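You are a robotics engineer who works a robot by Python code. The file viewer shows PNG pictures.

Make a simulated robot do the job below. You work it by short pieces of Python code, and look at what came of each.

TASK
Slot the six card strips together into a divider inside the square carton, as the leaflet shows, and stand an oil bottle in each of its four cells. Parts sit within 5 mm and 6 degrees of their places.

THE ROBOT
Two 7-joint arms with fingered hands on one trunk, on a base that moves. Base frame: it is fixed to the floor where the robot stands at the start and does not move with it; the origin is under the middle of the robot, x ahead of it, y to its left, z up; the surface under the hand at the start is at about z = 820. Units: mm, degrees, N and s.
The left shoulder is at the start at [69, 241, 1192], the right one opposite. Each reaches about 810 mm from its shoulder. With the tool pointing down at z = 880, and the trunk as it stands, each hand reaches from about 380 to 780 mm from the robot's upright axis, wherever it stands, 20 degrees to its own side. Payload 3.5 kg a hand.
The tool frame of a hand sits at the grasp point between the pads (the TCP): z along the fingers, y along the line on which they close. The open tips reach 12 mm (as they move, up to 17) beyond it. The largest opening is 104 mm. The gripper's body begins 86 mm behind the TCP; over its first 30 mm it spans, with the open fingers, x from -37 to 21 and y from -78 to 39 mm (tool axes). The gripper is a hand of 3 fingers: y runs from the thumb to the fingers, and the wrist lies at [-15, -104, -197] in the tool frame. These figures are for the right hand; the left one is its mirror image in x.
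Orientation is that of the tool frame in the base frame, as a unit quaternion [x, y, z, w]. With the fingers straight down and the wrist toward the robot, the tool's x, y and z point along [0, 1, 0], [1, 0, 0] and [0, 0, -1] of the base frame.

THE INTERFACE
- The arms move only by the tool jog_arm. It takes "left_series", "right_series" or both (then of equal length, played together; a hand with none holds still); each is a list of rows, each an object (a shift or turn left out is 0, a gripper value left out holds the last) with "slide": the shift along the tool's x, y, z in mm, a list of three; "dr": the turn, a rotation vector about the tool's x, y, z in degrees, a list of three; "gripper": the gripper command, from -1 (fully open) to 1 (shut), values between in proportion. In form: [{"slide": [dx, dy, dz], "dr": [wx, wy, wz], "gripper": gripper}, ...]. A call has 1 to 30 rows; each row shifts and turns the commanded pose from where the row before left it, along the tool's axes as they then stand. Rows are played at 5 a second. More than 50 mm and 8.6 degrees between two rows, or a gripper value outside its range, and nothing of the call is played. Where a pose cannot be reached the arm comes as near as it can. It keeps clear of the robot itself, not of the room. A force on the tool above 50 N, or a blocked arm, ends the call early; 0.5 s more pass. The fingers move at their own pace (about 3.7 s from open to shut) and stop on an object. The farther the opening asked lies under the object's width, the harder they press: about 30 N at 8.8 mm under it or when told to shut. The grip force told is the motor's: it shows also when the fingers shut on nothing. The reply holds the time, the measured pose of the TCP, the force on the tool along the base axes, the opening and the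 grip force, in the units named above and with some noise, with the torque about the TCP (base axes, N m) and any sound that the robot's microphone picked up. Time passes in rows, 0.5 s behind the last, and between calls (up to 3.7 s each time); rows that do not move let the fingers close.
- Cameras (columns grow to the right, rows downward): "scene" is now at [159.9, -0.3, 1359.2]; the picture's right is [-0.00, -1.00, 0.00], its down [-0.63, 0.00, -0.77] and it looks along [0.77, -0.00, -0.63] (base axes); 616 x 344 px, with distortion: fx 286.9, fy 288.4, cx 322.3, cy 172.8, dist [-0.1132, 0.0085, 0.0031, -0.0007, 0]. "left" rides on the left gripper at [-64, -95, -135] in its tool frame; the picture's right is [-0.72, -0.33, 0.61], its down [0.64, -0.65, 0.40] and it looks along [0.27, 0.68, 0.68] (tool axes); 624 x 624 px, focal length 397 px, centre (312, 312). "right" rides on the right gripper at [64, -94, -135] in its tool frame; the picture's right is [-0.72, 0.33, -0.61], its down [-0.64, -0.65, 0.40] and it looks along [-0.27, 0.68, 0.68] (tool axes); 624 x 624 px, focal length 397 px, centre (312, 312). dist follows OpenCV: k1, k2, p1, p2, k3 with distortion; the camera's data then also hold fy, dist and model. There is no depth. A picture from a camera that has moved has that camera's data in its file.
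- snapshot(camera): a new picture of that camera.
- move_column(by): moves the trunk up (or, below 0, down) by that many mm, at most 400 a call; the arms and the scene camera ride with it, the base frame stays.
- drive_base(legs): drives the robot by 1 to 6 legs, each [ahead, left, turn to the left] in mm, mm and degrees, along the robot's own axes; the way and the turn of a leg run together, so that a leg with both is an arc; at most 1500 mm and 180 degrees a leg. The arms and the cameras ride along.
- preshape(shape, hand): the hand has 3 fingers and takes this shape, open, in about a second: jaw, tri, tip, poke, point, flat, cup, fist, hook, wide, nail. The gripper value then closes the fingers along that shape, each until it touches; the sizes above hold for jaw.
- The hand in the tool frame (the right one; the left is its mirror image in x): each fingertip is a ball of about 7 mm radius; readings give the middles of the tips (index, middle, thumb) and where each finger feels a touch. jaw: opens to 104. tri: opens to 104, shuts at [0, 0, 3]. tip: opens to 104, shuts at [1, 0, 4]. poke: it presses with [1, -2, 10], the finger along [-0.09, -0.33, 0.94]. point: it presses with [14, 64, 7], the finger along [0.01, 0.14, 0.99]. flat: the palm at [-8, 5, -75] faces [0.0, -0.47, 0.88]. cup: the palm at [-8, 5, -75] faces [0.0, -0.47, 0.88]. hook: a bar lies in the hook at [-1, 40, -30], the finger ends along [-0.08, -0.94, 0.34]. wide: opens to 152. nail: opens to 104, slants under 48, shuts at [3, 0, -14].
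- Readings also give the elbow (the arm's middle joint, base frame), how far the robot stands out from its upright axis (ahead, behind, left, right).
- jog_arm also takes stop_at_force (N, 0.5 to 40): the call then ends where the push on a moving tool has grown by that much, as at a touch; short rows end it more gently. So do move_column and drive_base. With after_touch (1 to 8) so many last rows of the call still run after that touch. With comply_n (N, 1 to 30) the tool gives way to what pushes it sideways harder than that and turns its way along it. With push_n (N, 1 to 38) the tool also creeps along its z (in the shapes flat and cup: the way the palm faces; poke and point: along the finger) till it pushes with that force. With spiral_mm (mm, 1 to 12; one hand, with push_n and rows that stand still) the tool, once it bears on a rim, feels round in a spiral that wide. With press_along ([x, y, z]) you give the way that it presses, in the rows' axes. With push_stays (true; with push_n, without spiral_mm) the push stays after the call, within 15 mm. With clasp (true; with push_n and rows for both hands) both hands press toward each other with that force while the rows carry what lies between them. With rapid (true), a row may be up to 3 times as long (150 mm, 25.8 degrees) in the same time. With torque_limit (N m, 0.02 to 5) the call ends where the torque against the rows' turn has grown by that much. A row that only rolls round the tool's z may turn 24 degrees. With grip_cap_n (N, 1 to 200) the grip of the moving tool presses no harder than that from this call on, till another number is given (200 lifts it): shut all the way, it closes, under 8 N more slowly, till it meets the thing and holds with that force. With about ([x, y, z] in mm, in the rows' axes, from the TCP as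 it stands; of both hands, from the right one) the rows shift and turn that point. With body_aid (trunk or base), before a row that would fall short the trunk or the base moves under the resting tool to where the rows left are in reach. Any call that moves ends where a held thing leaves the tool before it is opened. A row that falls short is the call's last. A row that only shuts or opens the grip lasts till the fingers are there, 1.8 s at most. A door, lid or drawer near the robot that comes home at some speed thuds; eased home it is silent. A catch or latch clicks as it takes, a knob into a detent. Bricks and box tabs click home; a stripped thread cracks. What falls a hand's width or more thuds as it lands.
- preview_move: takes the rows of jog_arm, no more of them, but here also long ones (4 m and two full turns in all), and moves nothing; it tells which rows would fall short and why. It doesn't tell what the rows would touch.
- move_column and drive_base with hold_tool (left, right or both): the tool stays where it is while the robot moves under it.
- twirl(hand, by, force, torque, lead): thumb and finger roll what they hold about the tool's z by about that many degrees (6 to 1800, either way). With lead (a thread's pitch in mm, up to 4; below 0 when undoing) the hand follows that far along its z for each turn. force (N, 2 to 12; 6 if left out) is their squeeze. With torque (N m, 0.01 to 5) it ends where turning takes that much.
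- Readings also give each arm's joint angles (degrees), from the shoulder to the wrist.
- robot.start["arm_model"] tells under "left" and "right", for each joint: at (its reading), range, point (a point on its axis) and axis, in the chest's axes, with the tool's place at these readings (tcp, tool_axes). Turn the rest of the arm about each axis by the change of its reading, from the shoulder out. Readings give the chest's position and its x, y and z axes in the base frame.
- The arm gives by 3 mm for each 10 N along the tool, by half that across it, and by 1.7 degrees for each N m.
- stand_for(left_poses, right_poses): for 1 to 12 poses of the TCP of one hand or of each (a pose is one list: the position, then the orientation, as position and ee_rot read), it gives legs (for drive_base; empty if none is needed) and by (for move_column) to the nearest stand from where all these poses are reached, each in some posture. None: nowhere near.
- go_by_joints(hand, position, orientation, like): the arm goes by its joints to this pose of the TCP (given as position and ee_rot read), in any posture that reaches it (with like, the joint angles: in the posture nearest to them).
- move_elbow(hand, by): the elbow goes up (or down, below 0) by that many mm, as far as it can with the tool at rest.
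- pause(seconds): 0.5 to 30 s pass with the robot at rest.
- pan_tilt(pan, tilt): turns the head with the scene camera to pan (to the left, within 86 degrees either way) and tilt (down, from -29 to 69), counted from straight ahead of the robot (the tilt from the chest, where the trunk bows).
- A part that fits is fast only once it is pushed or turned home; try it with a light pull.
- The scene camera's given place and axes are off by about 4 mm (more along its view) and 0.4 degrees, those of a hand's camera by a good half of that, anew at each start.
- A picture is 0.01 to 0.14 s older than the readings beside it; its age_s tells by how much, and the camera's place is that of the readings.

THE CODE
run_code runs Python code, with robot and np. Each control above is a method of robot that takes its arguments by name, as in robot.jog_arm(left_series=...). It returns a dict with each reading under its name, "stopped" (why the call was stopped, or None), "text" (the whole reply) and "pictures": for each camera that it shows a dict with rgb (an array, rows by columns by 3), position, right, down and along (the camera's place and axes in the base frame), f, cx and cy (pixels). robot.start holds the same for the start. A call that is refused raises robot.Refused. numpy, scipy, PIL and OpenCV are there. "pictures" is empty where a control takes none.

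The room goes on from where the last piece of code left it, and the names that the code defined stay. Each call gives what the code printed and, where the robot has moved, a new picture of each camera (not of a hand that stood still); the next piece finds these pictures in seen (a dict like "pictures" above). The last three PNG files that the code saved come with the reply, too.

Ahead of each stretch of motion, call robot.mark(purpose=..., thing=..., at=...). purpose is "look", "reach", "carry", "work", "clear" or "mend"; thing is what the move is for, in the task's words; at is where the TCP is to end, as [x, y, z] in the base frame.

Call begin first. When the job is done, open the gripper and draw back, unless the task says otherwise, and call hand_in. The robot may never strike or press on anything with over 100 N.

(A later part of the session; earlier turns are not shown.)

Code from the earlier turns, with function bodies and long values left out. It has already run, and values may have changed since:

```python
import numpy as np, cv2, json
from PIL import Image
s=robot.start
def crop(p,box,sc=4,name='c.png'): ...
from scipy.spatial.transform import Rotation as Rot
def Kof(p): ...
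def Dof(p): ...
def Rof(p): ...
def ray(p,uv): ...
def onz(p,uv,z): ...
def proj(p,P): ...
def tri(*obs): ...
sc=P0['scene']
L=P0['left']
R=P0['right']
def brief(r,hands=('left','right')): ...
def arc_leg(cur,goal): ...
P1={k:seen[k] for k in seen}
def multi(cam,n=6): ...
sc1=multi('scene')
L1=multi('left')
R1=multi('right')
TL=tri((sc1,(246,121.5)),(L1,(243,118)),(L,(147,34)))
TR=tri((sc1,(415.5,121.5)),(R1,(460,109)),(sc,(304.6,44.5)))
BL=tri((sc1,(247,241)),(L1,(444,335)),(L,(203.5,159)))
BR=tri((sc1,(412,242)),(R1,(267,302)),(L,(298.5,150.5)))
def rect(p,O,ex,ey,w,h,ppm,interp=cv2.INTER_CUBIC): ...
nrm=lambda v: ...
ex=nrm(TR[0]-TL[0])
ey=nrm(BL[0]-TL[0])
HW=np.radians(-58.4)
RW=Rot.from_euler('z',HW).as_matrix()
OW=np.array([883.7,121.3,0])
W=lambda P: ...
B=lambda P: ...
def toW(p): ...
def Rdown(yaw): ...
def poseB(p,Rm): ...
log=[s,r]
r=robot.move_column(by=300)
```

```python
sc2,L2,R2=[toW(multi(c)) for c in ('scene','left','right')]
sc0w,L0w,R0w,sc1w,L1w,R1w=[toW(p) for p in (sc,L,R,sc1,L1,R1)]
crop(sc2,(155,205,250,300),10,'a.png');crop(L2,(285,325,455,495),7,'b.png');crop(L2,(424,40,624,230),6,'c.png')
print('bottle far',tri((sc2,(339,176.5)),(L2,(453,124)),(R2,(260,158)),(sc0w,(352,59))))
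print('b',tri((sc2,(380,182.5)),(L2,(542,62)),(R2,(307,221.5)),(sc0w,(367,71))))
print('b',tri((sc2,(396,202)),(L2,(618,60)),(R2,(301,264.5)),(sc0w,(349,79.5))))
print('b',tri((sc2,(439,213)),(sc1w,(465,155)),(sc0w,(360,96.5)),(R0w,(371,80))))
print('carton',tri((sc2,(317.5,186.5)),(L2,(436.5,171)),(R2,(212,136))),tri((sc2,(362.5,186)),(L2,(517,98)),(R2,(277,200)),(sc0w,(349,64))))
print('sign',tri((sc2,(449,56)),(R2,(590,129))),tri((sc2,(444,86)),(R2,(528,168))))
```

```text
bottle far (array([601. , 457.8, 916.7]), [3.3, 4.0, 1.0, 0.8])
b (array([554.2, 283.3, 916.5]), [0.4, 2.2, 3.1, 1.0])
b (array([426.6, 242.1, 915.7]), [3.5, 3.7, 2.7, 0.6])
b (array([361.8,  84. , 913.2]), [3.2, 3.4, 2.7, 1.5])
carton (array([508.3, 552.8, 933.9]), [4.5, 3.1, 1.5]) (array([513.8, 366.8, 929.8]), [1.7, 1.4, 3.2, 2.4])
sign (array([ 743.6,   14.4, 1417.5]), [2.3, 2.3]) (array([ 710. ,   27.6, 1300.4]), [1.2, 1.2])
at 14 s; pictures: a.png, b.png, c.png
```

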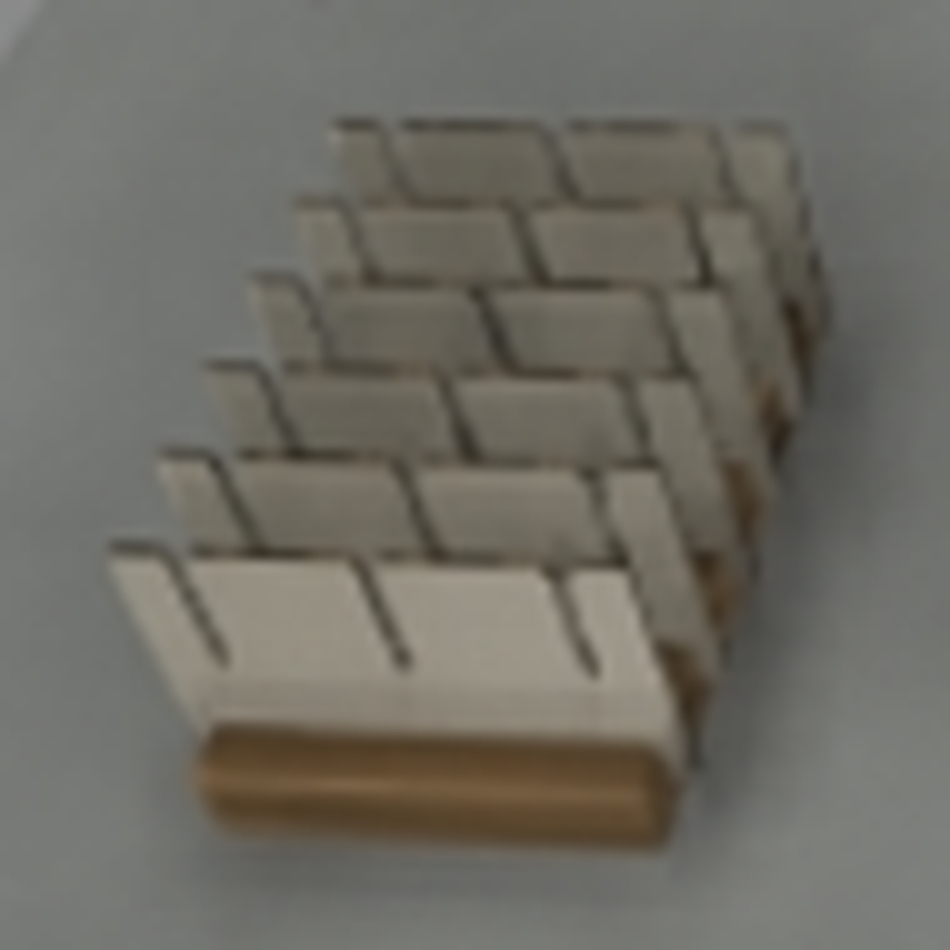

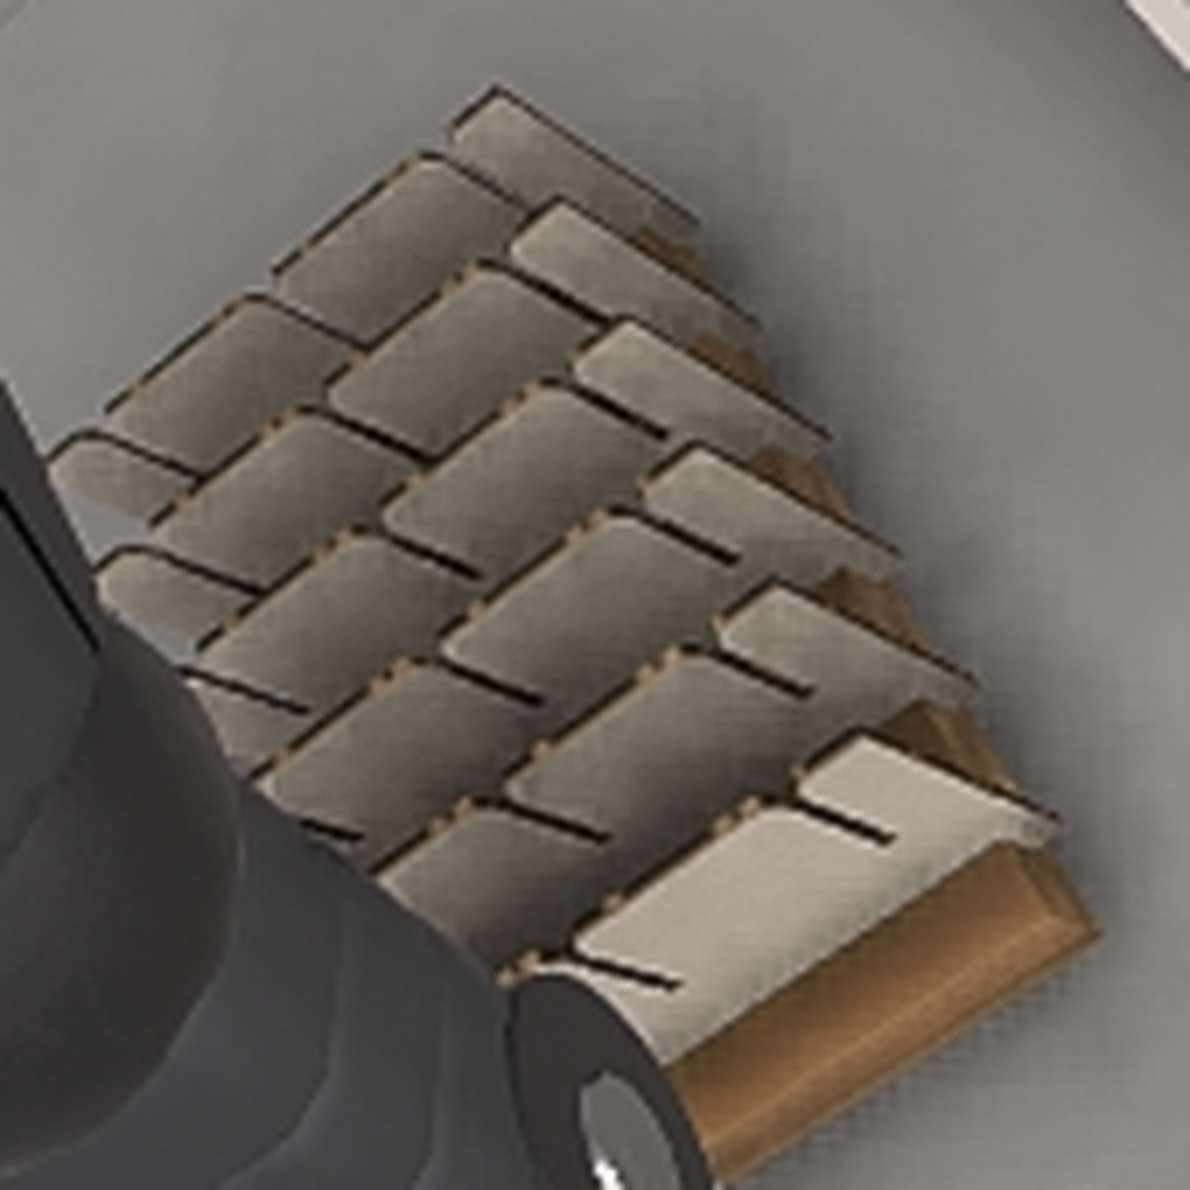

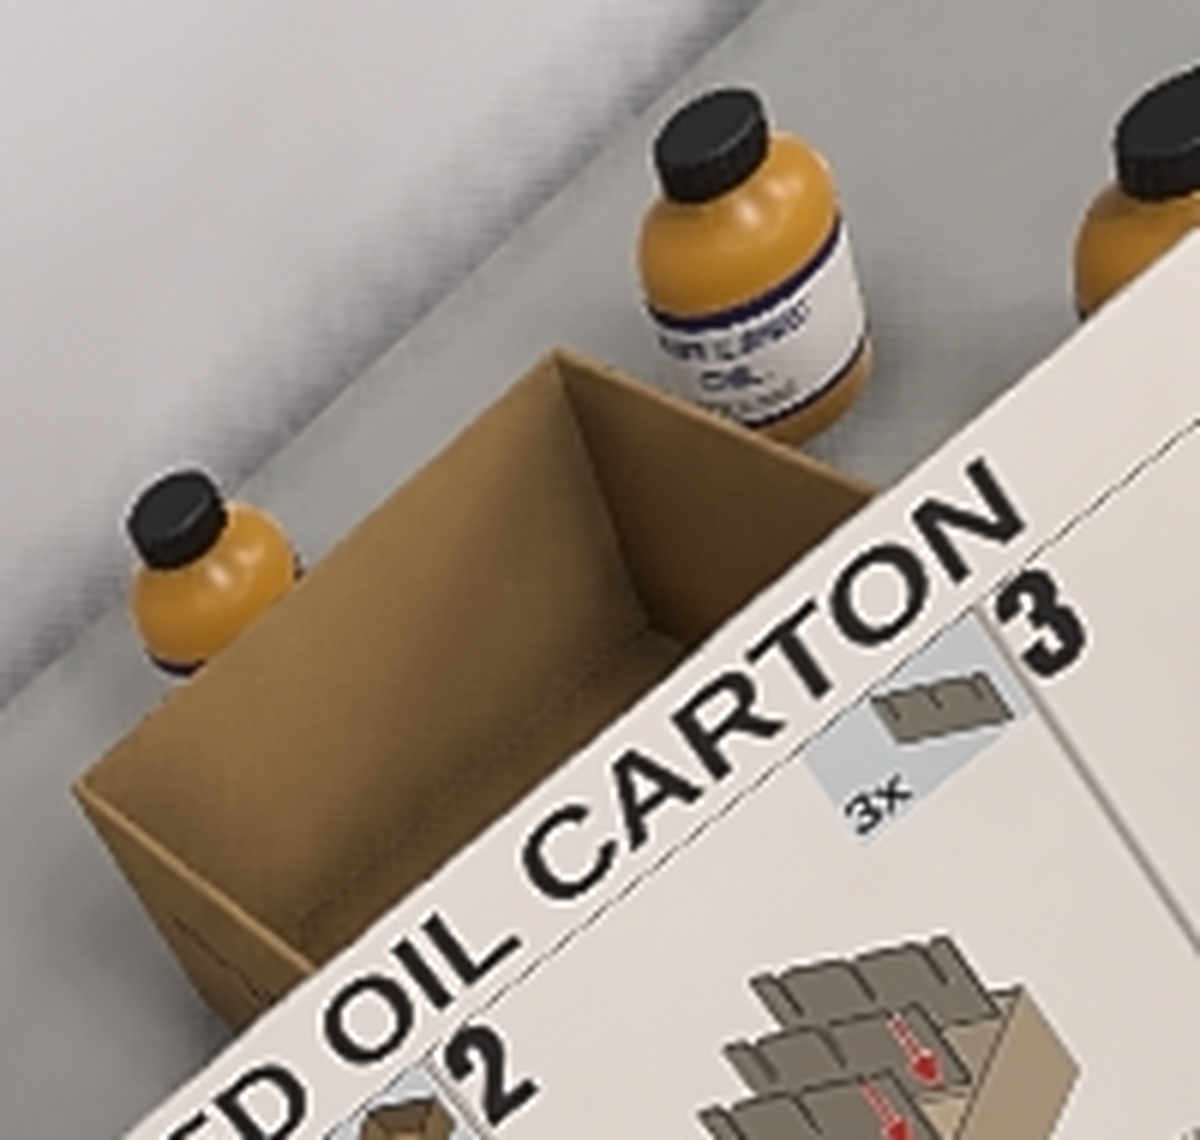

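```python
robot.mark(purpose="look",thing="table edge and carton",at=r['left_position'])
r=robot.pan_tilt(pan=0,tilt=66)
```

```text
at 16 s; pictures: scene
```

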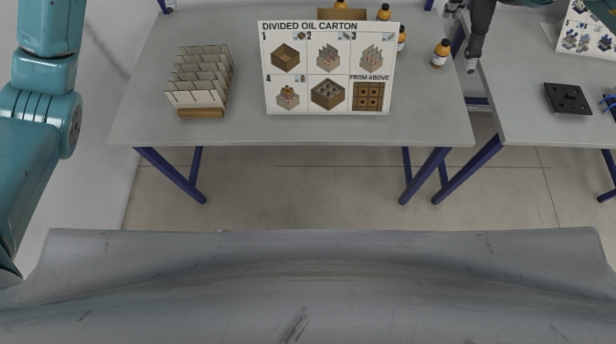

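```python
sc3=toW(multi('scene'))
AM=s['arm_model']
def rod(a,t):
    K=np.array([[0,-a[2],a[1]],[a[2],0,-a[0]],[-a[1],a[0],0]]);return np.eye(3)+np.sin(t)*K+(1-np.cos(t))*K@K
AMn={h:dict(at=np.array(m['at']),rng=np.array(m['range']),pt=np.array(m['point']),ax=np.array([nrm(a) for a in m['axis']]),tcp=np.array(m['tcp']),T=np.array(m['tool_axes']).T) for h,m in AM.items()}
def fk(h,q):
    m=AMn[h];Rm=np.eye(3);t=np.zeros(3);pts=[];axs=[]
    for i in range(7):
        pts.append(Rm@m['pt'][i]+t);axs.append(Rm@m['ax'][i])
        Ri=rod(m['ax'][i],np.radians(q[i]-m['at'][i]));t=t+Rm@(m['pt'][i]-Ri@m['pt'][i]);Rm=Rm@Ri
    return Rm@m['tcp']+t,Rm@m['T'],np.array(pts),np.array(axs)
def chestW(r): return W(r['chest position']),RW.T@np.array(r['chest axes']).T
def toolW(r,h): return W(r[h+'_position']),RW.T@Rot.from_quat(r[h+'_ee_rot']).as_matrix()
for h in('left','right'):
    c,C=chestW(r);p,Rm,pts,axs=fk(h,r[h+'_joint angles']);print(c+C@p,toolW(r,h)[0],W(r[h+'_elbow']));print((C@pts.T).T+c);print(np.round(C@Rm,2))
    print(np.linalg.norm(pts[3]-pts[1]),np.linalg.norm(pts[5]-pts[3]),(pts[5]-p)@Rm)
def ik(h,p,Rm,ch,q0,it=60,center=0.05):
    c,C=ch;pt=C.T@(np.array(p)-c);Rt=C.T@Rm;q=np.array(q0,float);m=AMn[h];lo,hi=m['rng'][:,0]+1,m['rng'][:,1]-1
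    for k in range(it):
        P,Q,pts,axs=fk(h,q);e=np.r_[(pt-P)/300,Rot.from_matrix(Rt@Q.T).as_rotvec()]
        if np.linalg.norm(e)<5e-4 and k>3: break
        J=np.vstack([np.cross(axs,P-pts).T/300,axs.T]);w=np.ones(7)
        for rep in range(2):
            Jw=J*w;Ji=w[:,None]*(Jw.T@np.linalg.inv(Jw@Jw.T+2e-3*np.eye(6)));dq=Ji@e
            blk=((q<=lo+.01)&(dq<0))|((q>=hi-.01)&(dq>0))
            if not blk.any():break
            w[blk]=0
        u=(q-(lo+hi)/2)/((hi-lo)/2)
        if k<it//3: dq+=(np.eye(7)-np.linalg.pinv(J)@J)@(-center*u**5)
        dq*=min(1,0.4/max(1e-9,np.abs(dq).max()));q=np.clip(q+np.degrees(dq),lo,hi)
    P,Q,pts,axs=fk(h,q);return q,np.linalg.norm(pt-P)+5*np.degrees(Rot.from_matrix(Rt@Q.T).magnitude()),(C@pts.T).T+c
# probe the trunk with stand_for (nothing moves)
for x in (150,200,250,300,350,400,450):
    print(x,robot.stand_for(left_poses=[poseB([x,770,900],Rdown(0))])['text'].replace('\n',' '))
```

```text
[ -28.   760.5 1364.5] [ -29.   760.2 1365. ] [-284.6  896.3 1359. ]
[[-526.8  710.3 1493.5]
 [-526.7  777.3 1493.5]
 [-459.2  816.6 1447.8]
 [-282.7  897.6 1360.1]
 [-217.2  864.9 1418.3]
 [-132.1  775.5 1562. ]
 [ -99.1  775.5 1518. ]]
[[ 0.  1. -0.]
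 [ 1. -0.  0.]
 [ 0. -0. -1.]]
302.9894918457705 279.8676342382717 [  15.1 -104.5 -197.3]
[-124.9  329.7 1332.2] [-124.2  329.2 1333.6] [-332.    69.2 1440.5]
[[-527.4  363.4 1493.5]
 [-527.5  296.4 1493.5]
 [-476.   224.2 1475.2]
 [-332.4   70.8 1439.9]
 [-280.7  143.3 1468.7]
 [-229.2  315.  1529.6]
 [-196.1  314.9 1485.7]]
[[ 0.  1. -0.]
 [ 1. -0. -0.]
 [-0. -0. -1.]]
303.02119543432235 279.8918420618981 [ -15.1 -104.5 -197.3]
150 legs: [[75.0, 0.0, 0.0]] by: -300.0
200 legs: [[75.0, 0.0, 0.0]] by: -400.0
250 legs: [[225.0, 0.0, 0.0]] by: -200.0
300 legs: [[225.0, 0.0, 0.0]] by: -300.0
350 legs: [[225.0, 0.0, 0.0]] by: -400.0
400 legs: [[375.0, 0.0, 0.0]] by: -200.0
450 legs: [[375.0, 0.0, 0.0]] by: -300.0
at 16 s; pictures: scene
```

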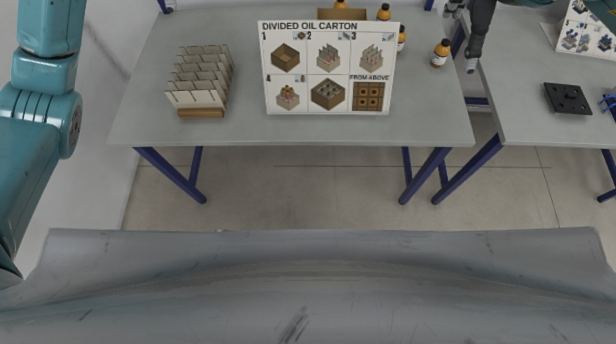

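```python
def baseW(r):
    b=r['robot x, y, heading'];p=W([b[0],b[1],0]);return np.array([p[0],p[1],b[2]+58.4])
def mark(purpose,thing,atW): robot.mark(purpose=purpose,thing=thing,at=[float(round(x,1)) for x in B(atW)])
def eul(Rm):
    y=Rm[:,1];yaw=np.degrees(np.arctan2(y[1],y[0]));return np.r_[yaw,Rot.from_matrix(Rdown(yaw).T@Rm).as_euler('XYZ',degrees=True)[:2]]
def show(r,hands=('left','right')):
    print('t',r['t'],'stopped',r['stopped'],'base',baseW(r),'chest',W(r['chest position']),'bow',round(-np.degrees(np.arcsin(r['chest axes'][0][2])),1))
    for h in hands:
        p,Rm=toolW(r,h);print(' ',h,p,'ypr',eul(Rm),'F',np.array(r[h+'_contact_force'])@RW,'T',np.array(r[h+'_ft_torque'])@RW*1000,'w',r[h+'_grip_width'],'gf',r[h+'_grasp_force'],'q',r[h+'_joint angles'],'elb',W(r[h+'_elbow']))
    for k in r:
        if k not in s: print('  ',k,r[k])
mark("reach","card strips and carton",[220,675,1365])
r=robot.drive_base(legs=[arc_leg(baseW(r),[-300,450,0])]);show(r)
```

```text
t 18.1 stopped None base [-301.5  452.6   -0.3] chest [-294.4  451.1 1495.1] bow 0.4
  left [ 224.5  675.6 1365.3] ypr [-0.   0.1 -0.1] F [-0.1  0.6 -0.5] T [-23.6  38.    0. ] w 103.7 gf 0.1 q [56.3, 25.8, -24.5, 104.6, 32.7, -109.7, 30.0] elb [ -30.7  814.4 1360.3]
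  right [ 129.   244.4 1333. ] ypr [-0.2  0.3 -0. ] F [-0.2  0.3 -0.4] T [ 24.2  20.3 -10. ] w 103.6 gf 0.1 q [70.9, 52.8, -59.4, 129.3, -125.2, 95.5, -114.3] elb [ -80.6  -14.5 1442.5]
at 18 s; pictures: scene, right, left
```

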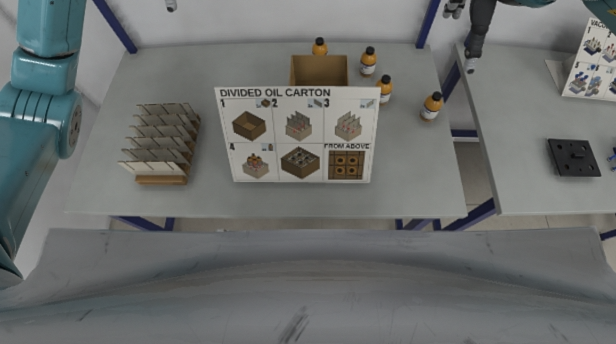

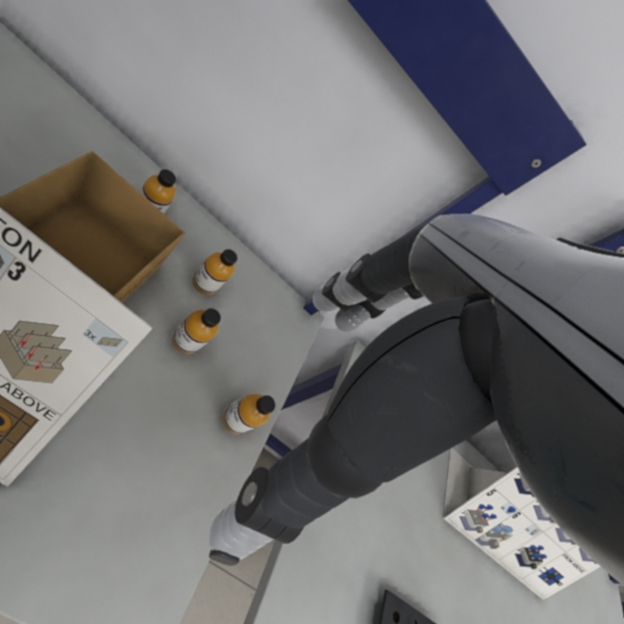

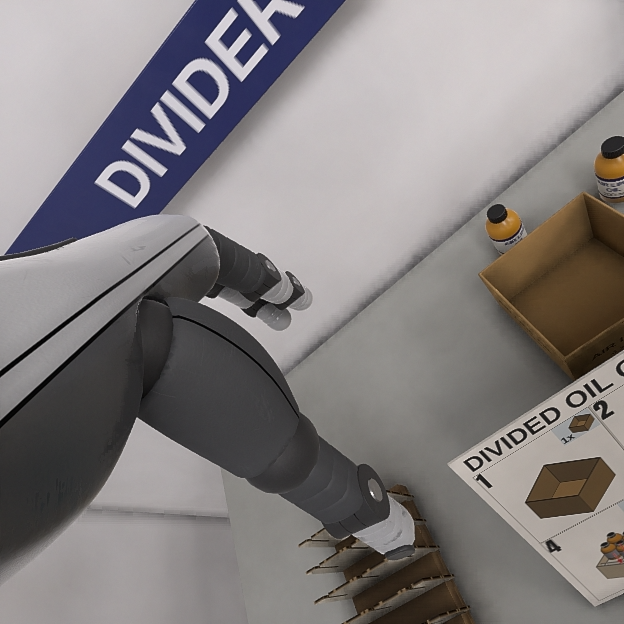

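```python
from PIL import ImageDraw
def shot(c,n=4):
    p=toW(multi(c,n));p['cam']=c;return p
for p in (sc0w,sc1w,sc2,sc3):p['cam']='scene'
for p in (L0w,L1w,L2):p['cam']='left'
for p in (R0w,R1w,R2):p['cam']='right'
sc4,L4,R4=[shot(c) for c in ('scene','left','right')]
def tiles(items,name,half=12,sc=10,cols=5,gain=1.0):
    n=len(items);S=2*half*sc;rows=(n+cols-1)//cols;out=Image.new('RGB',(cols*(S+4),rows*(S+4)),'white')
    for i,(p,uv,lab) in enumerate(items):
        im=Image.fromarray(np.clip(p['rgb']*gain,0,255).astype(np.uint8)).transform((S,S),Image.EXTENT,(uv[0]-half,uv[1]-half,uv[0]+half,uv[1]+half),Image.BICUBIC)
        d=ImageDraw.Draw(im);c=S/2
        for a,b in((5,16),(-5,-16)):d.line([c+a,c,c+b,c],fill='red');d.line([c,c+a,c,c+b],fill='red')
        d.text((3,3),f'{lab} {uv[0]:.1f},{uv[1]:.1f}',fill='cyan');out.paste(im,((i%cols)*(S+4),(i//cols)*(S+4)))
    out.save(name)
OBS={'cFL':[('sc4',(291.5,55.5)),('L4',(479,274)),('R4',(92.5,151)),('L2',(436.5,171)),('R2',(212,136)),('sc2',(317.5,186.5))],
'cFR':[('sc4',(347,55)),('L4',(583,192)),('R4',(185,232)),('L2',(517,98)),('R2',(277,200)),('sc2',(362.5,186)),('sc0w',(349,64))],
'cNR':[('sc0w',(314.4,72)),('L0w',(290,19))],
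'TL':[('sc4',(213.5,87)),('L4',(447,463)),('sc1w',(246,121.5)),('L1w',(243,118)),('L0w',(147,34)),('L2',(396,269.5)),('R2',(58,27)),('sc2',(264,200))],
'TR':[('sc4',(380.5,87)),('R4',(152,328)),('sc1w',(415.5,121.5)),('R1w',(460,109)),('sc0w',(304.6,44.5)),('R2',(295,252)),('sc2',(394,200.5))],
'BR':[('sc4',(370,183)),('R4',(7,487)),('sc1w',(412,242)),('R1w',(267,302)),('R2',(175,373))],
'BL':[('sc4',(233.5,182)),('L4',(596,606)),('L1w',(444,335)),('L2',(515,402))]}
it=[(globals()[n],uv,k+' '+n) for k in OBS for n,uv in OBS[k]]
tiles(it[:20],'a.png');tiles(it[20:],'b.png')
```

```text
at 18 s; pictures: a.png, b.png
```

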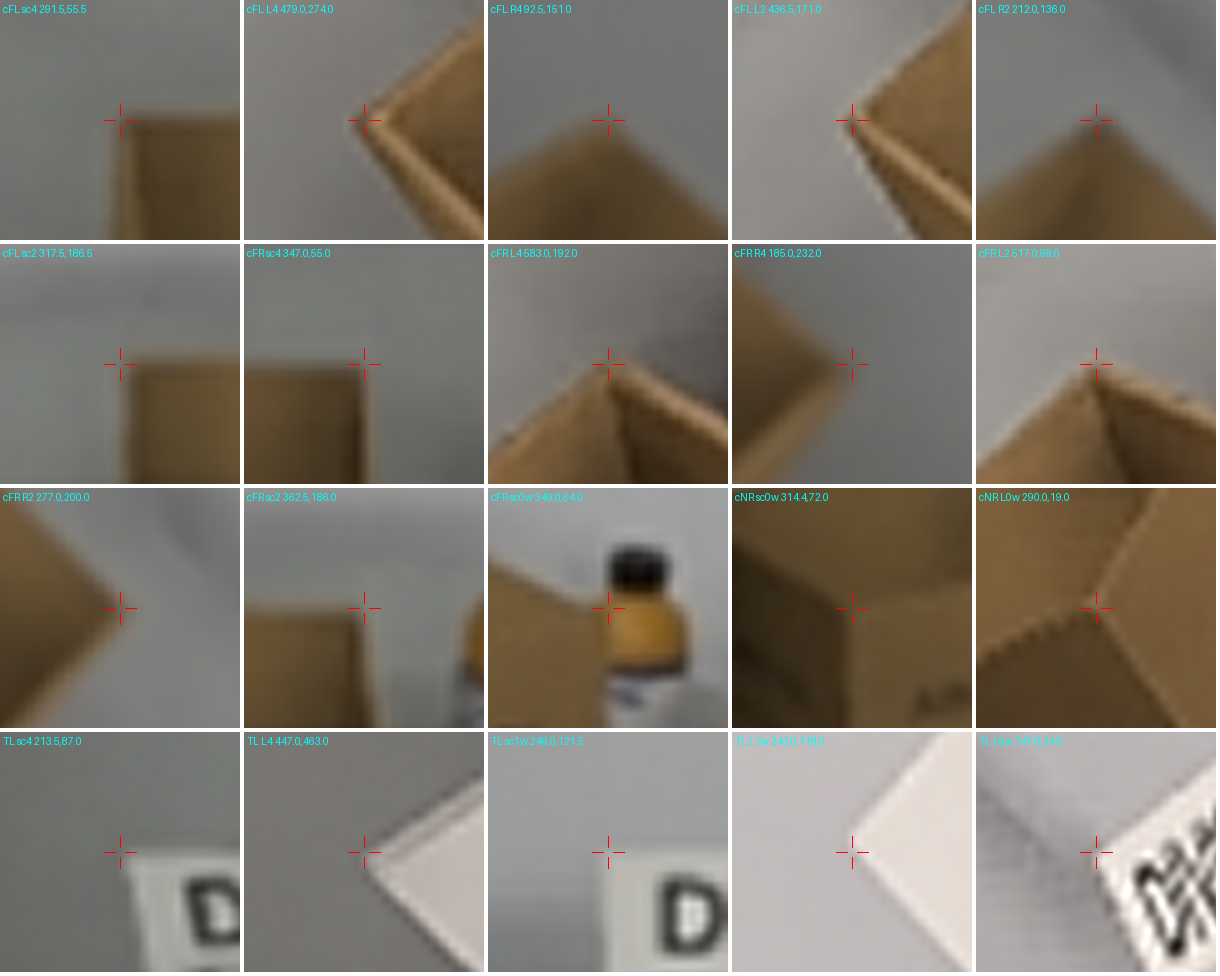

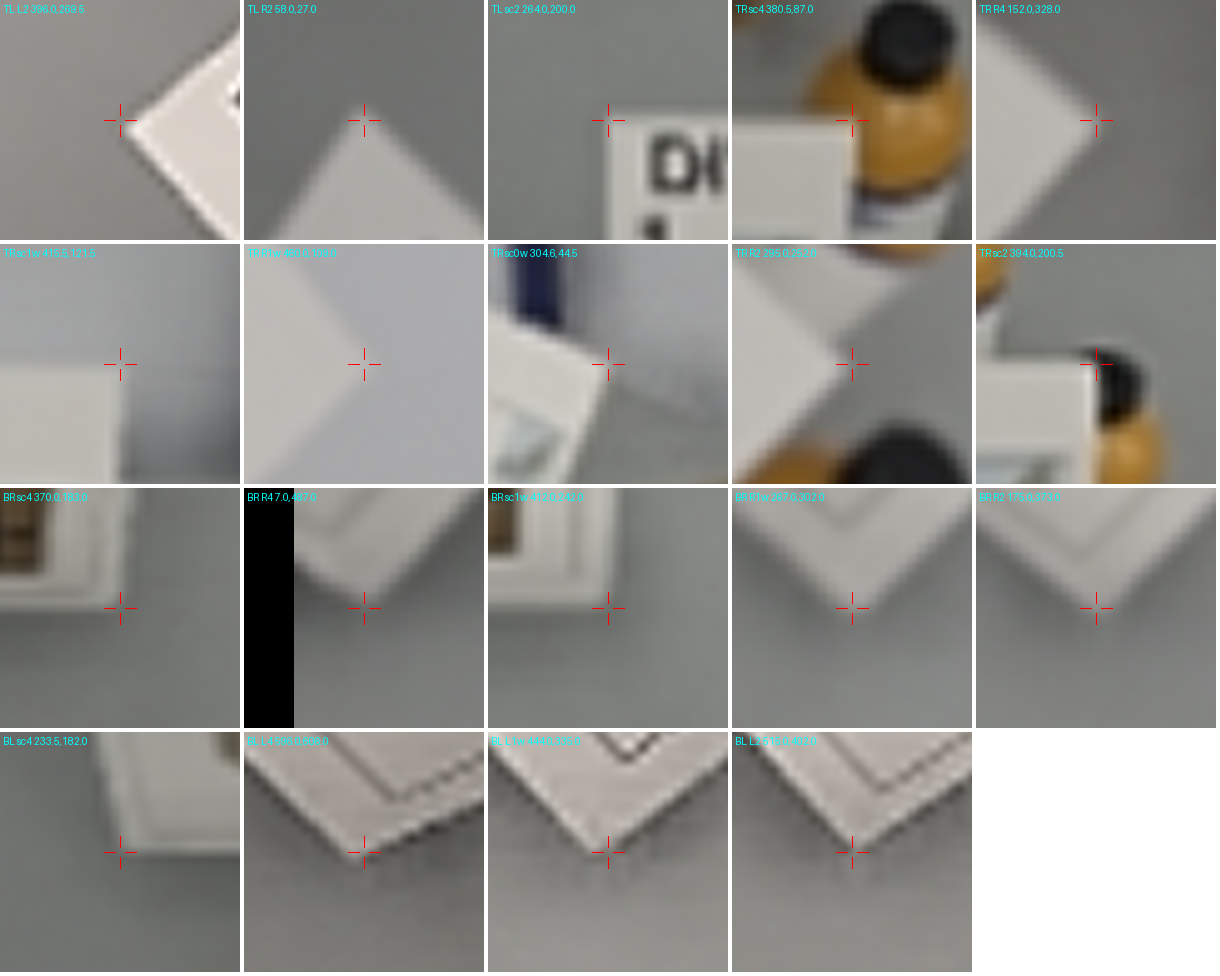

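```python
from scipy.optimize import least_squares
OBS={'cFL':[('sc4',(291.3,54.7)),('L4',(479,274)),('R4',(92.5,150.2)),('L2',(436.0,170.8)),('R2',(212,134.8)),('sc2',(317.8,185.8))],
'cFR':[('sc4',(347.7,54.5)),('L4',(583.3,191.4)),('R4',(185.3,232.5)),('L2',(516.9,97.6)),('R2',(278,200)),('sc2',(362.8,185.7))],
'cNR':[('sc0w',(314.2,72)),('L0w',(289.8,19))],
'TL':[('sc4',(214.1,87.3)),('L4',(447.3,464.5)),('sc1w',(245.5,121.5)),('L1w',(242.7,117.4)),('L0w',(146.7,34.2)),('L2',(396,270.5)),('R2',(57.8,25.6)),('sc2',(263.8,199.7))],
'TR':[('sc4',(381.3,87.3)),('R4',(152.3,328.4)),('sc1w',(416.2,121.8)),('R1w',(460.7,109.3)),('sc0w',(304.6,43.9)),('R2',(295.2,251.9)),('sc2',(394.3,200.2))],
'BR':[('sc4',(370.2,183.2)),('R4',(7,487.3)),('sc1w',(412.5,241.9)),('R1w',(267.7,303.2)),('R2',(175.3,374))],
'BL':[('sc4',(233.6,182.2)),('L4',(595.2,607)),('L1w',(443.1,335.9)),('L2',(514.8,402.2))]}
def capblob(p,P,rad=22):
    uv=proj(p,P)[0];d=(np.array(P)-p['position'])@p['along'];k=rad*p['f']/d*1.15
    if not(k<uv[0]<p['rgb'].shape[1]-k and k*.8<uv[1]<p['rgb'].shape[0]-k):return None
    ys,xs=np.mgrid[:p['rgb'].shape[0],:p['rgb'].shape[1]]+.5
    g=p['rgb'][...,0].astype(float);w=np.clip((80-g)/25,0,1)*((xs-uv[0])**2+(ys-uv[1])**2<k*k)*(p['rgb'][...,2].astype(float)-g<12)
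    if w.sum()<0.55*np.pi*(14*p['f']/d)**2:return None
    return (float((w*xs).sum()/w.sum()),float((w*ys).sum()/w.sum()))
for k,P,vs in [('b1',(601,458,916),'sc0w sc2 sc4 L2 R2 L4 R4 R0w'),('b2',(554,283,916),'sc0w sc2 sc4 L2 R2 R4 R0w'),('b3',(427,242,916),'sc0w sc4 R2 R4 R1w R0w'),('b4',(362,84,915),'sc0w sc1w sc2 sc3 sc4 R4 R0w')]:
    OBS[k]=[(n,capblob(globals()[n],P)) for n in vs.split()];OBS[k]=[o for o in OBS[k] if o[1]]
def corr(p,e,b=None):
    q=dict(p);Rm=Rof(p);U,_,Vt=np.linalg.svd(Rm);Rm=U@Vt;pos=p['position']+Rm@e[:3];Rm=Rm@Rot.from_rotvec(np.radians(e[3:6])).as_matrix()
    if b is not None:
        Z=Rot.from_euler('z',b[2],degrees=True).as_matrix();c=np.array([300,500,0]);pos=Z@(pos-c)+c+[b[0],b[1],0];Rm=Z@Rm
    q['position']=pos;q['right'],q['down'],q['along']=Rm.T;return q
cams=['scene','left','right'];keys=list(OBS)
def res(x,verbose=False):
    out=[];V={}
    for j,k in enumerate(keys):
        for n,uv in OBS[k]:
            if n not in V:
                p=globals()[n];i=cams.index(p['cam']);V[n]=corr(p,x[6*i:6*i+6],x[18:21] if '0' in n else None if '4' in n else x[21:24])
            e=proj(V[n],x[24+3*j:27+3*j])[0]-uv;out+=list(e/0.6)
            if verbose and np.abs(e).max()>1:print(k,n,e)
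    return np.r_[out,x[:24]/np.array([3,3,5,.3,.3,.3]+[1.7,1.7,2.5,.18,.18,.18]*2+[15,15,.7,5,5,.3])]
x0=np.r_[np.zeros(24),np.concatenate([tri(*[(globals()[n],uv) for n,uv in OBS[k]])[0] for k in keys])]
sol=least_squares(res,x0,loss='soft_l1');res(sol.x,True)
print(np.round(sol.x[:24].reshape(4,6),2).tolist(),np.std(sol.fun))
PT={k:sol.x[24+3*j:27+3*j] for j,k in enumerate(keys)};print(PT)
CE={c:sol.x[6*i:6*i+6] for i,c in enumerate(cams)}
```

```text
[[-0.54, -0.3, 5.22, -0.06, 0.0, 0.2], [-0.39, -1.23, -1.7, -0.46, -0.08, -0.07], [-1.24, 0.37, 1.91, -0.07, -0.0, -0.21], [3.9, 4.19, -0.93, -0.41, 0.4, 0.01]] 0.5917457307843085
{'cFL': array([521.6, 554. , 923. ]), 'cFR': array([521.7, 366.9, 921. ]), 'cNR': array([356.9, 407.1, 909.3]), 'TL': array([ 264.2,  726.1, 1065. ]), 'TR': array([ 257. ,  304.5, 1066.7]), 'BR': array([105.6, 306.6, 806.7]), 'BL': array([111.6, 727.5, 804.3]), 'b1': array([608.8, 459.8, 902.8]), 'b2': array([559.8, 283.9, 904.8]), 'b3': array([428.2, 242.9, 906.1]), 'b4': array([358.6,  84.2, 910.5])}
at 18 s; pictures: none, as the robot has not moved
```

```python
from scipy.spatial.transform import Slerp
def Rt(yaw,pitch=0,roll=0): return Rdown(yaw)@Rot.from_euler('XY',[pitch,roll],degrees=True).as_matrix()
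gv=lambda w:float(np.clip(1-2*w/104,-1,1))
def pathposes(start,wps,step=40,astep=7,n=None,smooth=True):
    Ps=np.array([start[0]]+[w[0] for w in wps],float);Rs=Rot.from_matrix([start[1]]+[w[1] for w in wps])
    seg=[max(np.linalg.norm(Ps[i+1]-Ps[i])/step,np.degrees((Rs[i].inv()*Rs[i+1]).magnitude())/astep,1e-3) for i in range(len(wps))]
    T=np.r_[0,np.cumsum(seg)];N=n or (int(np.ceil(T[-1]))+(1 if T[-1]>2 else 0))
    v=np.ones(N)
    if N>3:v[0]=v[-1]=.5
    ts=np.clip(np.cumsum(v)/v.sum()*T[-1],0,T[-1]);sl=Slerp(T,Rs)
    P=np.stack([np.interp(ts,T,Ps[:,k]) for k in range(3)],1)
    if smooth and N>4:
        Q=np.vstack([Ps[0],P]);P[1:-2]=.25*Q[1:-3]+.5*Q[2:-2]+.25*Q[3:-1]
    return list(zip(P,sl(ts).as_matrix()))
def torows(start,poses,w=None):
    p,Rm=start;rows=[]
    for q,Q in poses:
        row={'slide':[float(x) for x in (q-p)@Rm],'dr':[float(x) for x in np.degrees(Rot.from_matrix(Rm.T@Q).as_rotvec())]}
        if w is not None:row['gripper']=gv(w)
        rows.append(row);p,Rm=q,Q
    return rows
def plan(left=None,right=None,wl=None,wr=None,step=40,astep=7,smooth=True):
    job={h:(wp,w) for h,wp,w in(('left',left,wl),('right',right,wr)) if wp}
    N=max(len(pathposes(toolW(r,h),wp,step,astep)) for h,(wp,w) in job.items())
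    return {h+'_series':torows(toolW(r,h),pathposes(toolW(r,h),wp,step,astep,N,smooth),w) for h,(wp,w) in job.items()}
def play(pl,**kw):
    global r
    N=len(next(iter(pl.values())))
    for i in range(0,N,30):
        r=robot.jog_arm(**{k:v[i:i+30] for k,v in pl.items()},**kw)
        if r['stopped']:break
    show(r,[k.split('_')[0] for k in pl]);return r['stopped'] is None
def prev(pl): print(robot.preview_move(**pl)['text'])
pl=plan(left=[([137,938,1310],Rt(0))],right=[([250,195,1350],Rt(60))],wl=20,wr=36)
prev(pl)
def chest_at(X,Y,z=1194,hd=0):
    bow=np.interp(z,[1094,1194,1300,1494],[16,7.8,1,.4]);C=Rot.from_euler('ZY',[hd,bow],degrees=True).as_matrix()
    return np.array([X,Y,z])+350*np.sin(np.radians(bow))*np.array([np.cos(np.radians(hd)),np.sin(np.radians(hd)),0]),C
for X in(-300,-200,-170):
  for h,p,Rm in [('left',[137,938,905],Rt(0)),('left',[137,938,1030],Rt(0)),('left',[343,938,905],Rt(0)),('left',[397,398,905],Rt(-90)),('left',[397,523,905],Rt(-90)),('left',[397,398,1040],Rt(-90)),('right',[550+X,195,1050],Rt(60)),('right',[491,460,905],Rt(0)),('right',[365,460,950],Rt(0))]:
    q,e,pts=ik(h,p,Rm,chest_at(X,450),r[h+'_joint angles']);print(X,h,p,q,round(e,1),pts[3],pts[5])
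```

```text
right hand would fall short: row 7, 8, 9, 10 (row 7: joint 7 at its end (1 is at the shoulder); short by 14.0 mm and 7.0 degrees; another posture of the arm reaches the last pose; with body_aid the robot looks for a place from which the rows are in reach)
left fingertips at the last pose, as now bent (base frame): [[1780.0, 444.0, 1308.0], [1795.0, 452.0, 1307.0], [1724.0, 547.0, 1308.0]]
right fingertips at the last pose, as now bent (base frame): [[1238.0, 20.0, 1348.0], [1239.0, 3.0, 1347.0], [1121.0, 11.0, 1348.0]]
-300 left [137, 938, 905] [ -3.5  56.2  22.9 109.1  57.7 -70.9   4.1] 0.1 [-237.9  947.3 1030.5] [  32.5  953.1 1102.3]
-300 left [137, 938, 1030] [ 17.   58.2  26.3 111.4  62.2 -95.3   5.3] 0.0 [-183.5  953.6 1049.3] [  32.5  953.1 1227.3]
-300 left [343, 938, 905] [ 59.5  38.5 -14.8  51.9  44.8 -66.7 -14.3] 0.0 [ -26.8  872.6 1063.9] [ 238.5  953.1 1102.3]
-300 left [397, 398, 905] [ 78.3  -9.4 -42.4  25.9  65.7 -74.9 -68.1] 120.4 [  52.   622.4 1113.1] [ 310.2  515.7 1096.7]
-300 left [397, 523, 905] [ 88.1  -5.4 -37.2   3.   69.9 -78.4 -88.9] 86.6 [  65.6  644.8 1163.5] [ 338.7  626.9 1105.4]
-300 left [397, 398, 1040] [ 90.3  -9.8 -36.3  25.9  63.9 -85.  -62.1] 113.6 [  62.2  622.4 1176. ] [ 319.5  521.7 1220.2]
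-300 right [250, 195, 1050] [ 141.3   57.9 -135.7  111.4  -88.8   38.1 -171. ] 139.8 [ -90.   -35.4 1298.4] [ 129.8  128.  1240.9]
-300 right [491, 460, 905] [  85.5  -18.9  -91.     3.  -114.7   45.5 -146.6] 104.5 [  37.   334.4 1132.2] [ 300.   411.6 1075.3]
-300 right [365, 460, 950] [  84.8   -2.1  -72.6   51.1 -140.5   71.9 -126.4] 0.0 [  62.   248.2 1132.2] [ 260.5  444.9 1147.3]
-200 left [137, 938, 905] [-23.   41.8  47.  124.2  60.3 -77.8  -4.5] 0.0 [-223.9  907.1 1000.1] [  32.5  953.1 1102.3]
-200 left [137, 938, 1030] [  -0.7   48.9   54.1  126.7   67.7 -106.4    1.4] 0.0 [-142.9  933.2 1010.1] [  32.5  953.1 1227.3]
-200 left [343, 938, 905] [ 31.5  51.5  -3.2  86.1  51.9 -71.8  -1.1] 0.0 [ -30.4  925.6 1029.8] [ 238.5  953.1 1102.3]
-200 left [397, 398, 905] [ 84.2 -15.2 -42.   11.3  72.7 -73.2 -74. ] 0.3 [ 150.4  592.9 1145.1] [ 411.8  502.5 1102.3]
-200 left [397, 523, 905] [ 71.2   7.7 -39.   46.6  72.4 -85.4 -66.8] 0.1 [ 146.8  713.1 1076.4] [ 412.   627.5 1102.3]
-200 left [397, 398, 1040] [ 92.3 -11.4 -38.6  26.1  71.2 -86.6 -59. ] 0.1 [ 160.3  613.5 1185.6] [ 412.   502.5 1237.3]
-200 right [350, 195, 1050] [ 141.3   57.9 -135.7  111.4  -88.8   38.1 -171. ] 139.8 [  10.   -35.4 1298.4] [ 229.8  128.  1240.9]
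-200 right [491, 460, 905] [  83.8  -11.3  -72.9   27.8 -139.3   58.7 -134.3] 0.1 [ 151.1  295.8 1129.3] [ 386.5  444.9 1102.3]
-200 right [365, 460, 950] [  79.2    9.1  -74.1   87.1 -144.6   89.3 -109.9] 0.1 [ 156.3  189.  1102.6] [ 260.5  444.9 1147.3]
-170 left [137, 938, 905] [-26.9  36.9  52.7 127.6  62.2 -79.4  -8.1] 0.0 [-217.8  889.9  994.4] [  32.5  953.1 1102.3]
-170 left [137, 938, 1030] [  -3.2   45.5   61.1  130.1   70.  -110.3   -0.6] 0.1 [-126.1  923.2  998.6] [  32.5  953.1 1227.2]
-170 left [343, 938, 905] [ 22.3  54.8   2.1  93.5  54.2 -71.2   1.7] 0.1 [ -31.7  937.5 1030.9] [ 238.5  953.1 1102.3]
-170 left [397, 398, 905] [ 71.3  -4.4 -44.8  46.8  68.2 -78.5 -55.4] 0.0 [ 174.1  647.4 1075.9] [ 412.1  502.5 1102.3]
-170 left [397, 523, 905] [ 65.1  12.5 -39.1  62.3  72.5 -86.9 -58.8] 0.0 [ 160.5  737.9 1048.9] [ 412.1  627.5 1102.3]
-170 left [397, 398, 1040] [ 83.6  -5.1 -40.1  50.   70.7 -90.4 -46.2] 0.0 [ 192.4  645.3 1139.2] [ 412.1  502.5 1237.3]
-170 right [380, 195, 1050] [ 141.3   57.9 -135.7  111.4  -88.8   38.1 -171. ] 139.8 [  40.   -35.4 1298.4] [ 259.8  128.  1240.9]
-170 right [491, 460, 905] [  80.5   -2.3  -74.3   50.  -143.4   67.9 -124.6] 0.1 [ 186.3  249.4 1109.4] [ 386.5  444.9 1102.3]
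-170 right [365, 460, 950] [  78.3   10.8  -75.    94.9 -144.9   93.5 -105.6] 0.1 [ 184.   180.2 1097.7] [ 260.5  444.9 1147.3]
at 18 s; pictures: scene
```

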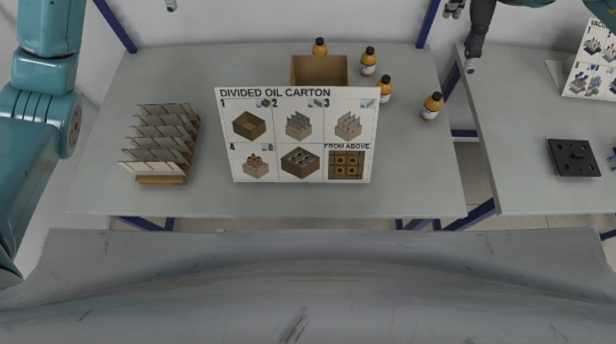

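```python
def swivel(h,pts):
    S,E,Wr=pts[1],pts[3],pts[5];a=nrm(Wr-S);dn=nrm(np.array([0,0,-1.])-a*(-a[2]));out=np.cross(dn,a)*(-1 if h=='left' else 1)
    return np.degrees(np.arctan2((E-S)@out,(E-S)@dn))
def fkW(h,q,ch):
    c,C=ch;P,Q,pts,axs=fk(h,q);return c+C@P,C@Q,pts@C.T+c,axs@C.T
wrap=lambda a:(np.array(a)+180)%360-180
def iks(h,p,Rm,ch,sw,q0=(60,30,-40,80,50,-80,0)):
    def f(q):
        P,Q,pts,_=fkW(h,q,ch);return np.r_[(P-p)/5,np.degrees(Rot.from_matrix(Rm@Q.T).as_rotvec()),.3*wrap(swivel(h,pts)-sw)]
    o=least_squares(f,np.array(q0,float),method='lm',max_nfev=400);return wrap(o.x),np.abs(o.fun).max()
def flip(q):q=np.array(q);q[4]+=180;q[5]*=-1;q[6]+=180;return wrap(q)
def margin(h,q):g=AMn[h]['rng'];return np.minimum(q-g[:,0],g[:,1]-q).min()
LO=PT['BR'];Lu=nrm(PT['BL']-PT['BR']);Lv=PT['TR']-PT['BR'];Lv=nrm(Lv-Lu*(Lv@Lu))
def dleaf(P):
    d=np.atleast_2d(P)-LO;return np.linalg.norm(d-np.clip(d@Lu,-2,422)[:,None]*Lu-np.clip(d@Lv,0,302)[:,None]*Lv,axis=1)
def spheres(h,q,ch):
    P,Q,pts,axs=fkW(h,q,ch);sg=1 if h=='right' else -1;T=lambda v:P+Q@(np.array(v)*[sg,1,1]);ls=lambda a,b,n=12:np.linspace(a,b,n)
    return dict(upper=(ls(pts[1],pts[3]),52),fore=(ls(pts[3],pts[5],30),45),wrist=(ls(pts[5]-15*axs[5],pts[5]+15*axs[5],3),42),hand=(np.r_[ls(pts[5],T([-10,-30,-105])),ls(T([-10,-30,-105]),T([-5,10,-85]),4)],38),cam=(ls(T([64,-94,-135]),T([67,-102,-143]),3),19),fing=(np.r_[ls(T([0,-50,-85]),T([0,-15,-10])),ls(T([0,30,-60]),T([0,15,-10]))],18))
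def clear(h,q,ch):return {k:int(dleaf(P).min()-rad) for k,(P,rad) in spheres(h,q,ch).items()}
def Rax(y,z):y=nrm(y);z=nrm(z);return np.stack([np.cross(y,z),y,z],1)
print([swivel(h,fkW(h,r[h+'_joint angles'],chestW(r))[2]) for h in('left','right')])
ch=chest_at(-185,450)
for h,p,Rm in [('left',[137,938,905],Rt(0)),('left',[397,398,905],Rt(-90)),('left',[397,523,905],Rt(-90)),('left',[330,497,1200],Rt(0,0,-90)),('right',[330,403,1200],Rt(0,0,90)),('right',[370,195,1050],Rt(60)),('right',[491,460,905],Rt(0)),('right',[428,460,905],Rt(0)),('right',[365,460,950],Rt(0))]:
    print(h,p,Rm[:,2])
    for sw in(40,70,100,130):
        q,e=iks(h,np.array(p),Rm,ch,sw);print('   ',sw,q,round(e,1),int(margin(h,q)),int(margin(h,flip(q))),list(clear(h,q,ch).values()))
```

```text
[np.float64(35.053543462053526), np.float64(72.45987622034662)]
left [137, 938, 905] [ 0.  0. -1.]
    40 [-15.1  32.6  50.3 126.   57.  -88.2 -12. ] 0.0 18 4 [317, 268, 260, 185, 211, 192]
    70 [-41.6  49.   52.4 126.   65.8 -64.    1.4] 0.0 18 -6 [340, 268, 261, 185, 211, 192]
    100 [  98.   118.  -109.3  125.9   69.2  -38.4   14.9] 0.0 18 6 [340, 268, 262, 185, 211, 192]
    130 [ 40.8 117.3 -73.4 126.   53.3 -13.5  45.2] 0.0 18 18 [340, 268, 266, 185, 211, 192]
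left [397, 398, 905] [ 0.  0. -1.]
    40 [ 75.6  -7.  -46.   36.2  71.4 -76.3 -60.8] 0.0 15 15 [48, -11, 108, 111, 53, 139]
    70 [ 83.3  -2.6 -74.1  36.2  99.6 -66.8 -60. ] 0.0 20 20 [53, 4, 108, 111, 53, 139]
    100 [  92.2   -2.3 -102.4   36.2  130.2  -58.1  -64.6] 0.0 20 20 [69, 24, 109, 111, 53, 139]
    130 [ 100.1   -6.3 -130.5   36.2  164.3  -52.9  -74.4] 0.0 0 16 [92, 39, 112, 111, 53, 139]
left [397, 523, 905] [ 0.  0. -1.]
    40 [ 68.3  10.7 -40.4  55.1  73.6 -85.7 -62.3] 0.0 29 29 [41, -31, 107, 110, 51, 137]
    70 [ 79.5  18.3 -70.2  55.1  99.9 -71.4 -61.5] 0.0 41 41 [59, -4, 107, 110, 51, 137]
    100 [  93.5   19.2 -101.7   55.1  129.1  -58.4  -68. ] 0.0 34 42 [84, 27, 109, 110, 51, 137]
    130 [ 105.7   13.2 -132.1   55.1  164.2  -50.5  -82.7] 0.0 0 14 [118, 52, 112, 110, 51, 137]
left [330, 497, 1200] [ 0. -1. -0.]
    40 [ 47.5  32.7 -24.4 119.3  64.6 -42.5  86.9] 0.0 24 24 [129, 63, 79, 83, 180, 117]
    70 [ 69.2  52.  -56.2 119.3  55.5 -18.8 113. ] 0.0 24 24 [212, 78, 81, 83, 180, 117]
    100 [ 111.5   55.6 -107.9  119.3  138.3   13.1   46.1] 0.0 24 24 [263, 80, 70, 83, 180, 117]
    130 [ 141.    40.1 -147.1  119.3  -64.5  -35.6  -94.7] 0.0 0 0 [296, 80, 79, 83, 180, 117]
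right [330, 403, 1200] [ 0.  1. -0.]
    40 [ 47.5  32.7 -24.4 119.3  64.6 -42.4  86.9] 0.0 24 24 [229, 111, 112, 88, 181, 116]
    70 [ 69.2  52.  -56.2 119.3  55.4 -18.8 113.1] 0.0 24 24 [296, 111, 107, 88, 181, 116]
    100 [ 111.5   55.6 -107.9  119.3  138.3   13.1   46.1] 0.0 24 24 [326, 111, 109, 88, 181, 116]
    130 [ 141.    40.1 -147.1  119.3  -64.5  -35.7  -94.7] 0.0 0 0 [335, 111, 112, 88, 181, 116]
right [370, 195, 1050] [ 0.  0. -1.]
    40 [ 67.3  37.2 -24.6  85.3  76.8 -97.3 -29.9] 0.0 17 17 [246, 213, 234, 134, 178, 135]
    70 [ 85.7  51.7 -60.6  85.3  98.4 -76.4 -29. ] 0.0 38 20 [301, 236, 234, 134, 178, 135]
    100 [ 117.8   53.4 -109.3   85.3  123.2  -56.8  -37.1] 0.0 37 29 [327, 238, 234, 134, 178, 135]
    130 [ 140.    41.  -148.8   85.3  158.6  -43.4  -58.3] 0.0 -1 -1 [335, 238, 237, 134, 178, 135]
right [491, 460, 905] [ 0.  0. -1.]
    40 [ 73.6 -10.4 -48.6  41.   16.  -68.7  41.7] 0.0 12 0 [47, -17, 80, 93, 110, 178]
    70 [ 82.5  -5.7 -75.6  41.   39.8 -63.6  52.1] 0.0 17 17 [55, 0, 78, 93, 110, 178]
    100 [  92.6   -5.6 -102.9   41.    63.8  -55.1   59.9] 0.0 17 17 [73, 21, 77, 93, 110, 178]
    130 [ 101.6  -10.  -130.    41.    89.8  -44.6   63.1] 0.0 12 12 [98, 37, 77, 93, 110, 178]
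right [428, 460, 905] [ 0.  0. -1.]
    40 [ 63.5  -2.2 -51.4  70.1  13.3 -83.8  48.8] 0.0 20 -2 [52, -34, 19, 35, 48, 122]
    70 [ 78.3   5.  -77.   70.2  34.8 -76.6  65.2] 0.0 28 18 [77, -12, 17, 35, 48, 122]
    100 [  94.8    5.  -103.6   70.2   54.5  -64.    78.6] 0.0 27 27 [103, 14, 16, 35, 48, 122]
    130 [ 109.6   -2.4 -129.1   70.2   73.5  -48.1   87.9] 0.0 17 17 [141, 24, 16, 35, 48, 122]
right [365, 460, 950] [ 0.  0. -1.]
    40 [  61.3    1.2  -51.9   91.1   13.8 -100.2   53.1] 0.0 14 -2 [62, 10, 31, 13, 2, 45]
    70 [ 79.7  10.3 -75.8  91.1  36.2 -90.8  73.2] 0.0 24 20 [100, 25, 30, 13, 2, 45]
    100 [ 100.6   10.8 -101.7   91.1   54.7  -75.    88.7] 0.0 33 33 [143, 35, 30, 13, 2, 45]
    130 [ 119.4    2.4 -125.9   91.1   70.4  -55.3   99.8] 0.0 21 21 [198, 35, 30, 13, 2, 45]
at 18 s; pictures: none, as the robot has not moved
```

```python
def track(h,q,poses,ch,sub=4):
    q=np.array(q,float);out=[];P0_,Q0,_,_=fkW(h,q,ch)
    for p,Rm in poses:
        for k in range(sub+2):
            P,Q,pts,axs=fkW(h,q,ch);e=np.r_[(p-P)/300,Rot.from_matrix(Rm@Q.T).as_rotvec()]/max(1,sub-k)
            J=np.vstack([np.cross(axs,P-pts).T/300,axs.T]);q=q+np.degrees(J.T@np.linalg.solve(J@J.T+1e-4*np.eye(6),e))
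        out.append(q.copy())
    return out
def sw_now(h):return round(float(swivel(h,fkW(h,r[h+'_joint angles'],chestW(r))[2])),1)
wp=[([137,938,1310],Rt(0))]
print('pred',track('left',r['left_joint angles'],pathposes(toolW(r,'left'),wp),chestW(r))[-1])
mark("reach","first card strip",[137,938,1310])
play(plan(left=wp,wl=20));print(sw_now('left'))
pb=poseB([240,185,1360],Rt(60))
mark("reach","carton (right hand ready beside it)",[240,185,1360])
try:
    r=robot.go_by_joints(hand='right',position=pb[:3],orientation=pb[3:],like=[80,50,-55,75,95,-76,-29]);show(r)
except robot.Refused as e: print(e)
```

```text
pred [ 19.5  53.1  16.4 103.9  54.9 -93.4   1.6]
t 20.3 stopped None base [-301.3  452.5   -0.3] chest [-295.2  452.3 1495.9] bow 0.4
  left [ 135.1  938.5 1310.1] ypr [-0.2  0.  -0.1] F [0.7 0.4 0. ] T [-1.3 36.   0. ] w 20.2 gf 0.0 q [14.7, 62.8, 11.8, 104.0, 62.6, -84.1, 7.2] elb [-212.9  964.  1373.7]
   left joints allow a turn about the tool's z of [100.0, -70.0]
52.5
t 25.5 stopped None base [-301.3  452.5   -0.3] chest [-295.1  452.3 1495.5] bow 0.4
  left [ 135.3  938.3 1310.2] ypr [-0.  -0.   0.1] F [ 0.8  0.3 -0.3] T [-10.5 -17.   30. ] w 20.0 gf 0.1 q [15.0, 62.9, 11.5, 104.0, 62.5, -84.3, 7.3] elb [-212.7  962.6 1371.8]
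  right [ 239.8  185.1 1360.7] ypr [59.9  0.2  0. ] F [-0.   0.5  1.3] T [ 20.3 -24.2 -20. ] w 103.7 gf 0.1 q [76.6, 45.2, -52.9, 74.6, 93.8, -82.7, -34.4] elb [ -48.7   13.4 1452.7]
at 26 s; pictures: scene, right, left
```

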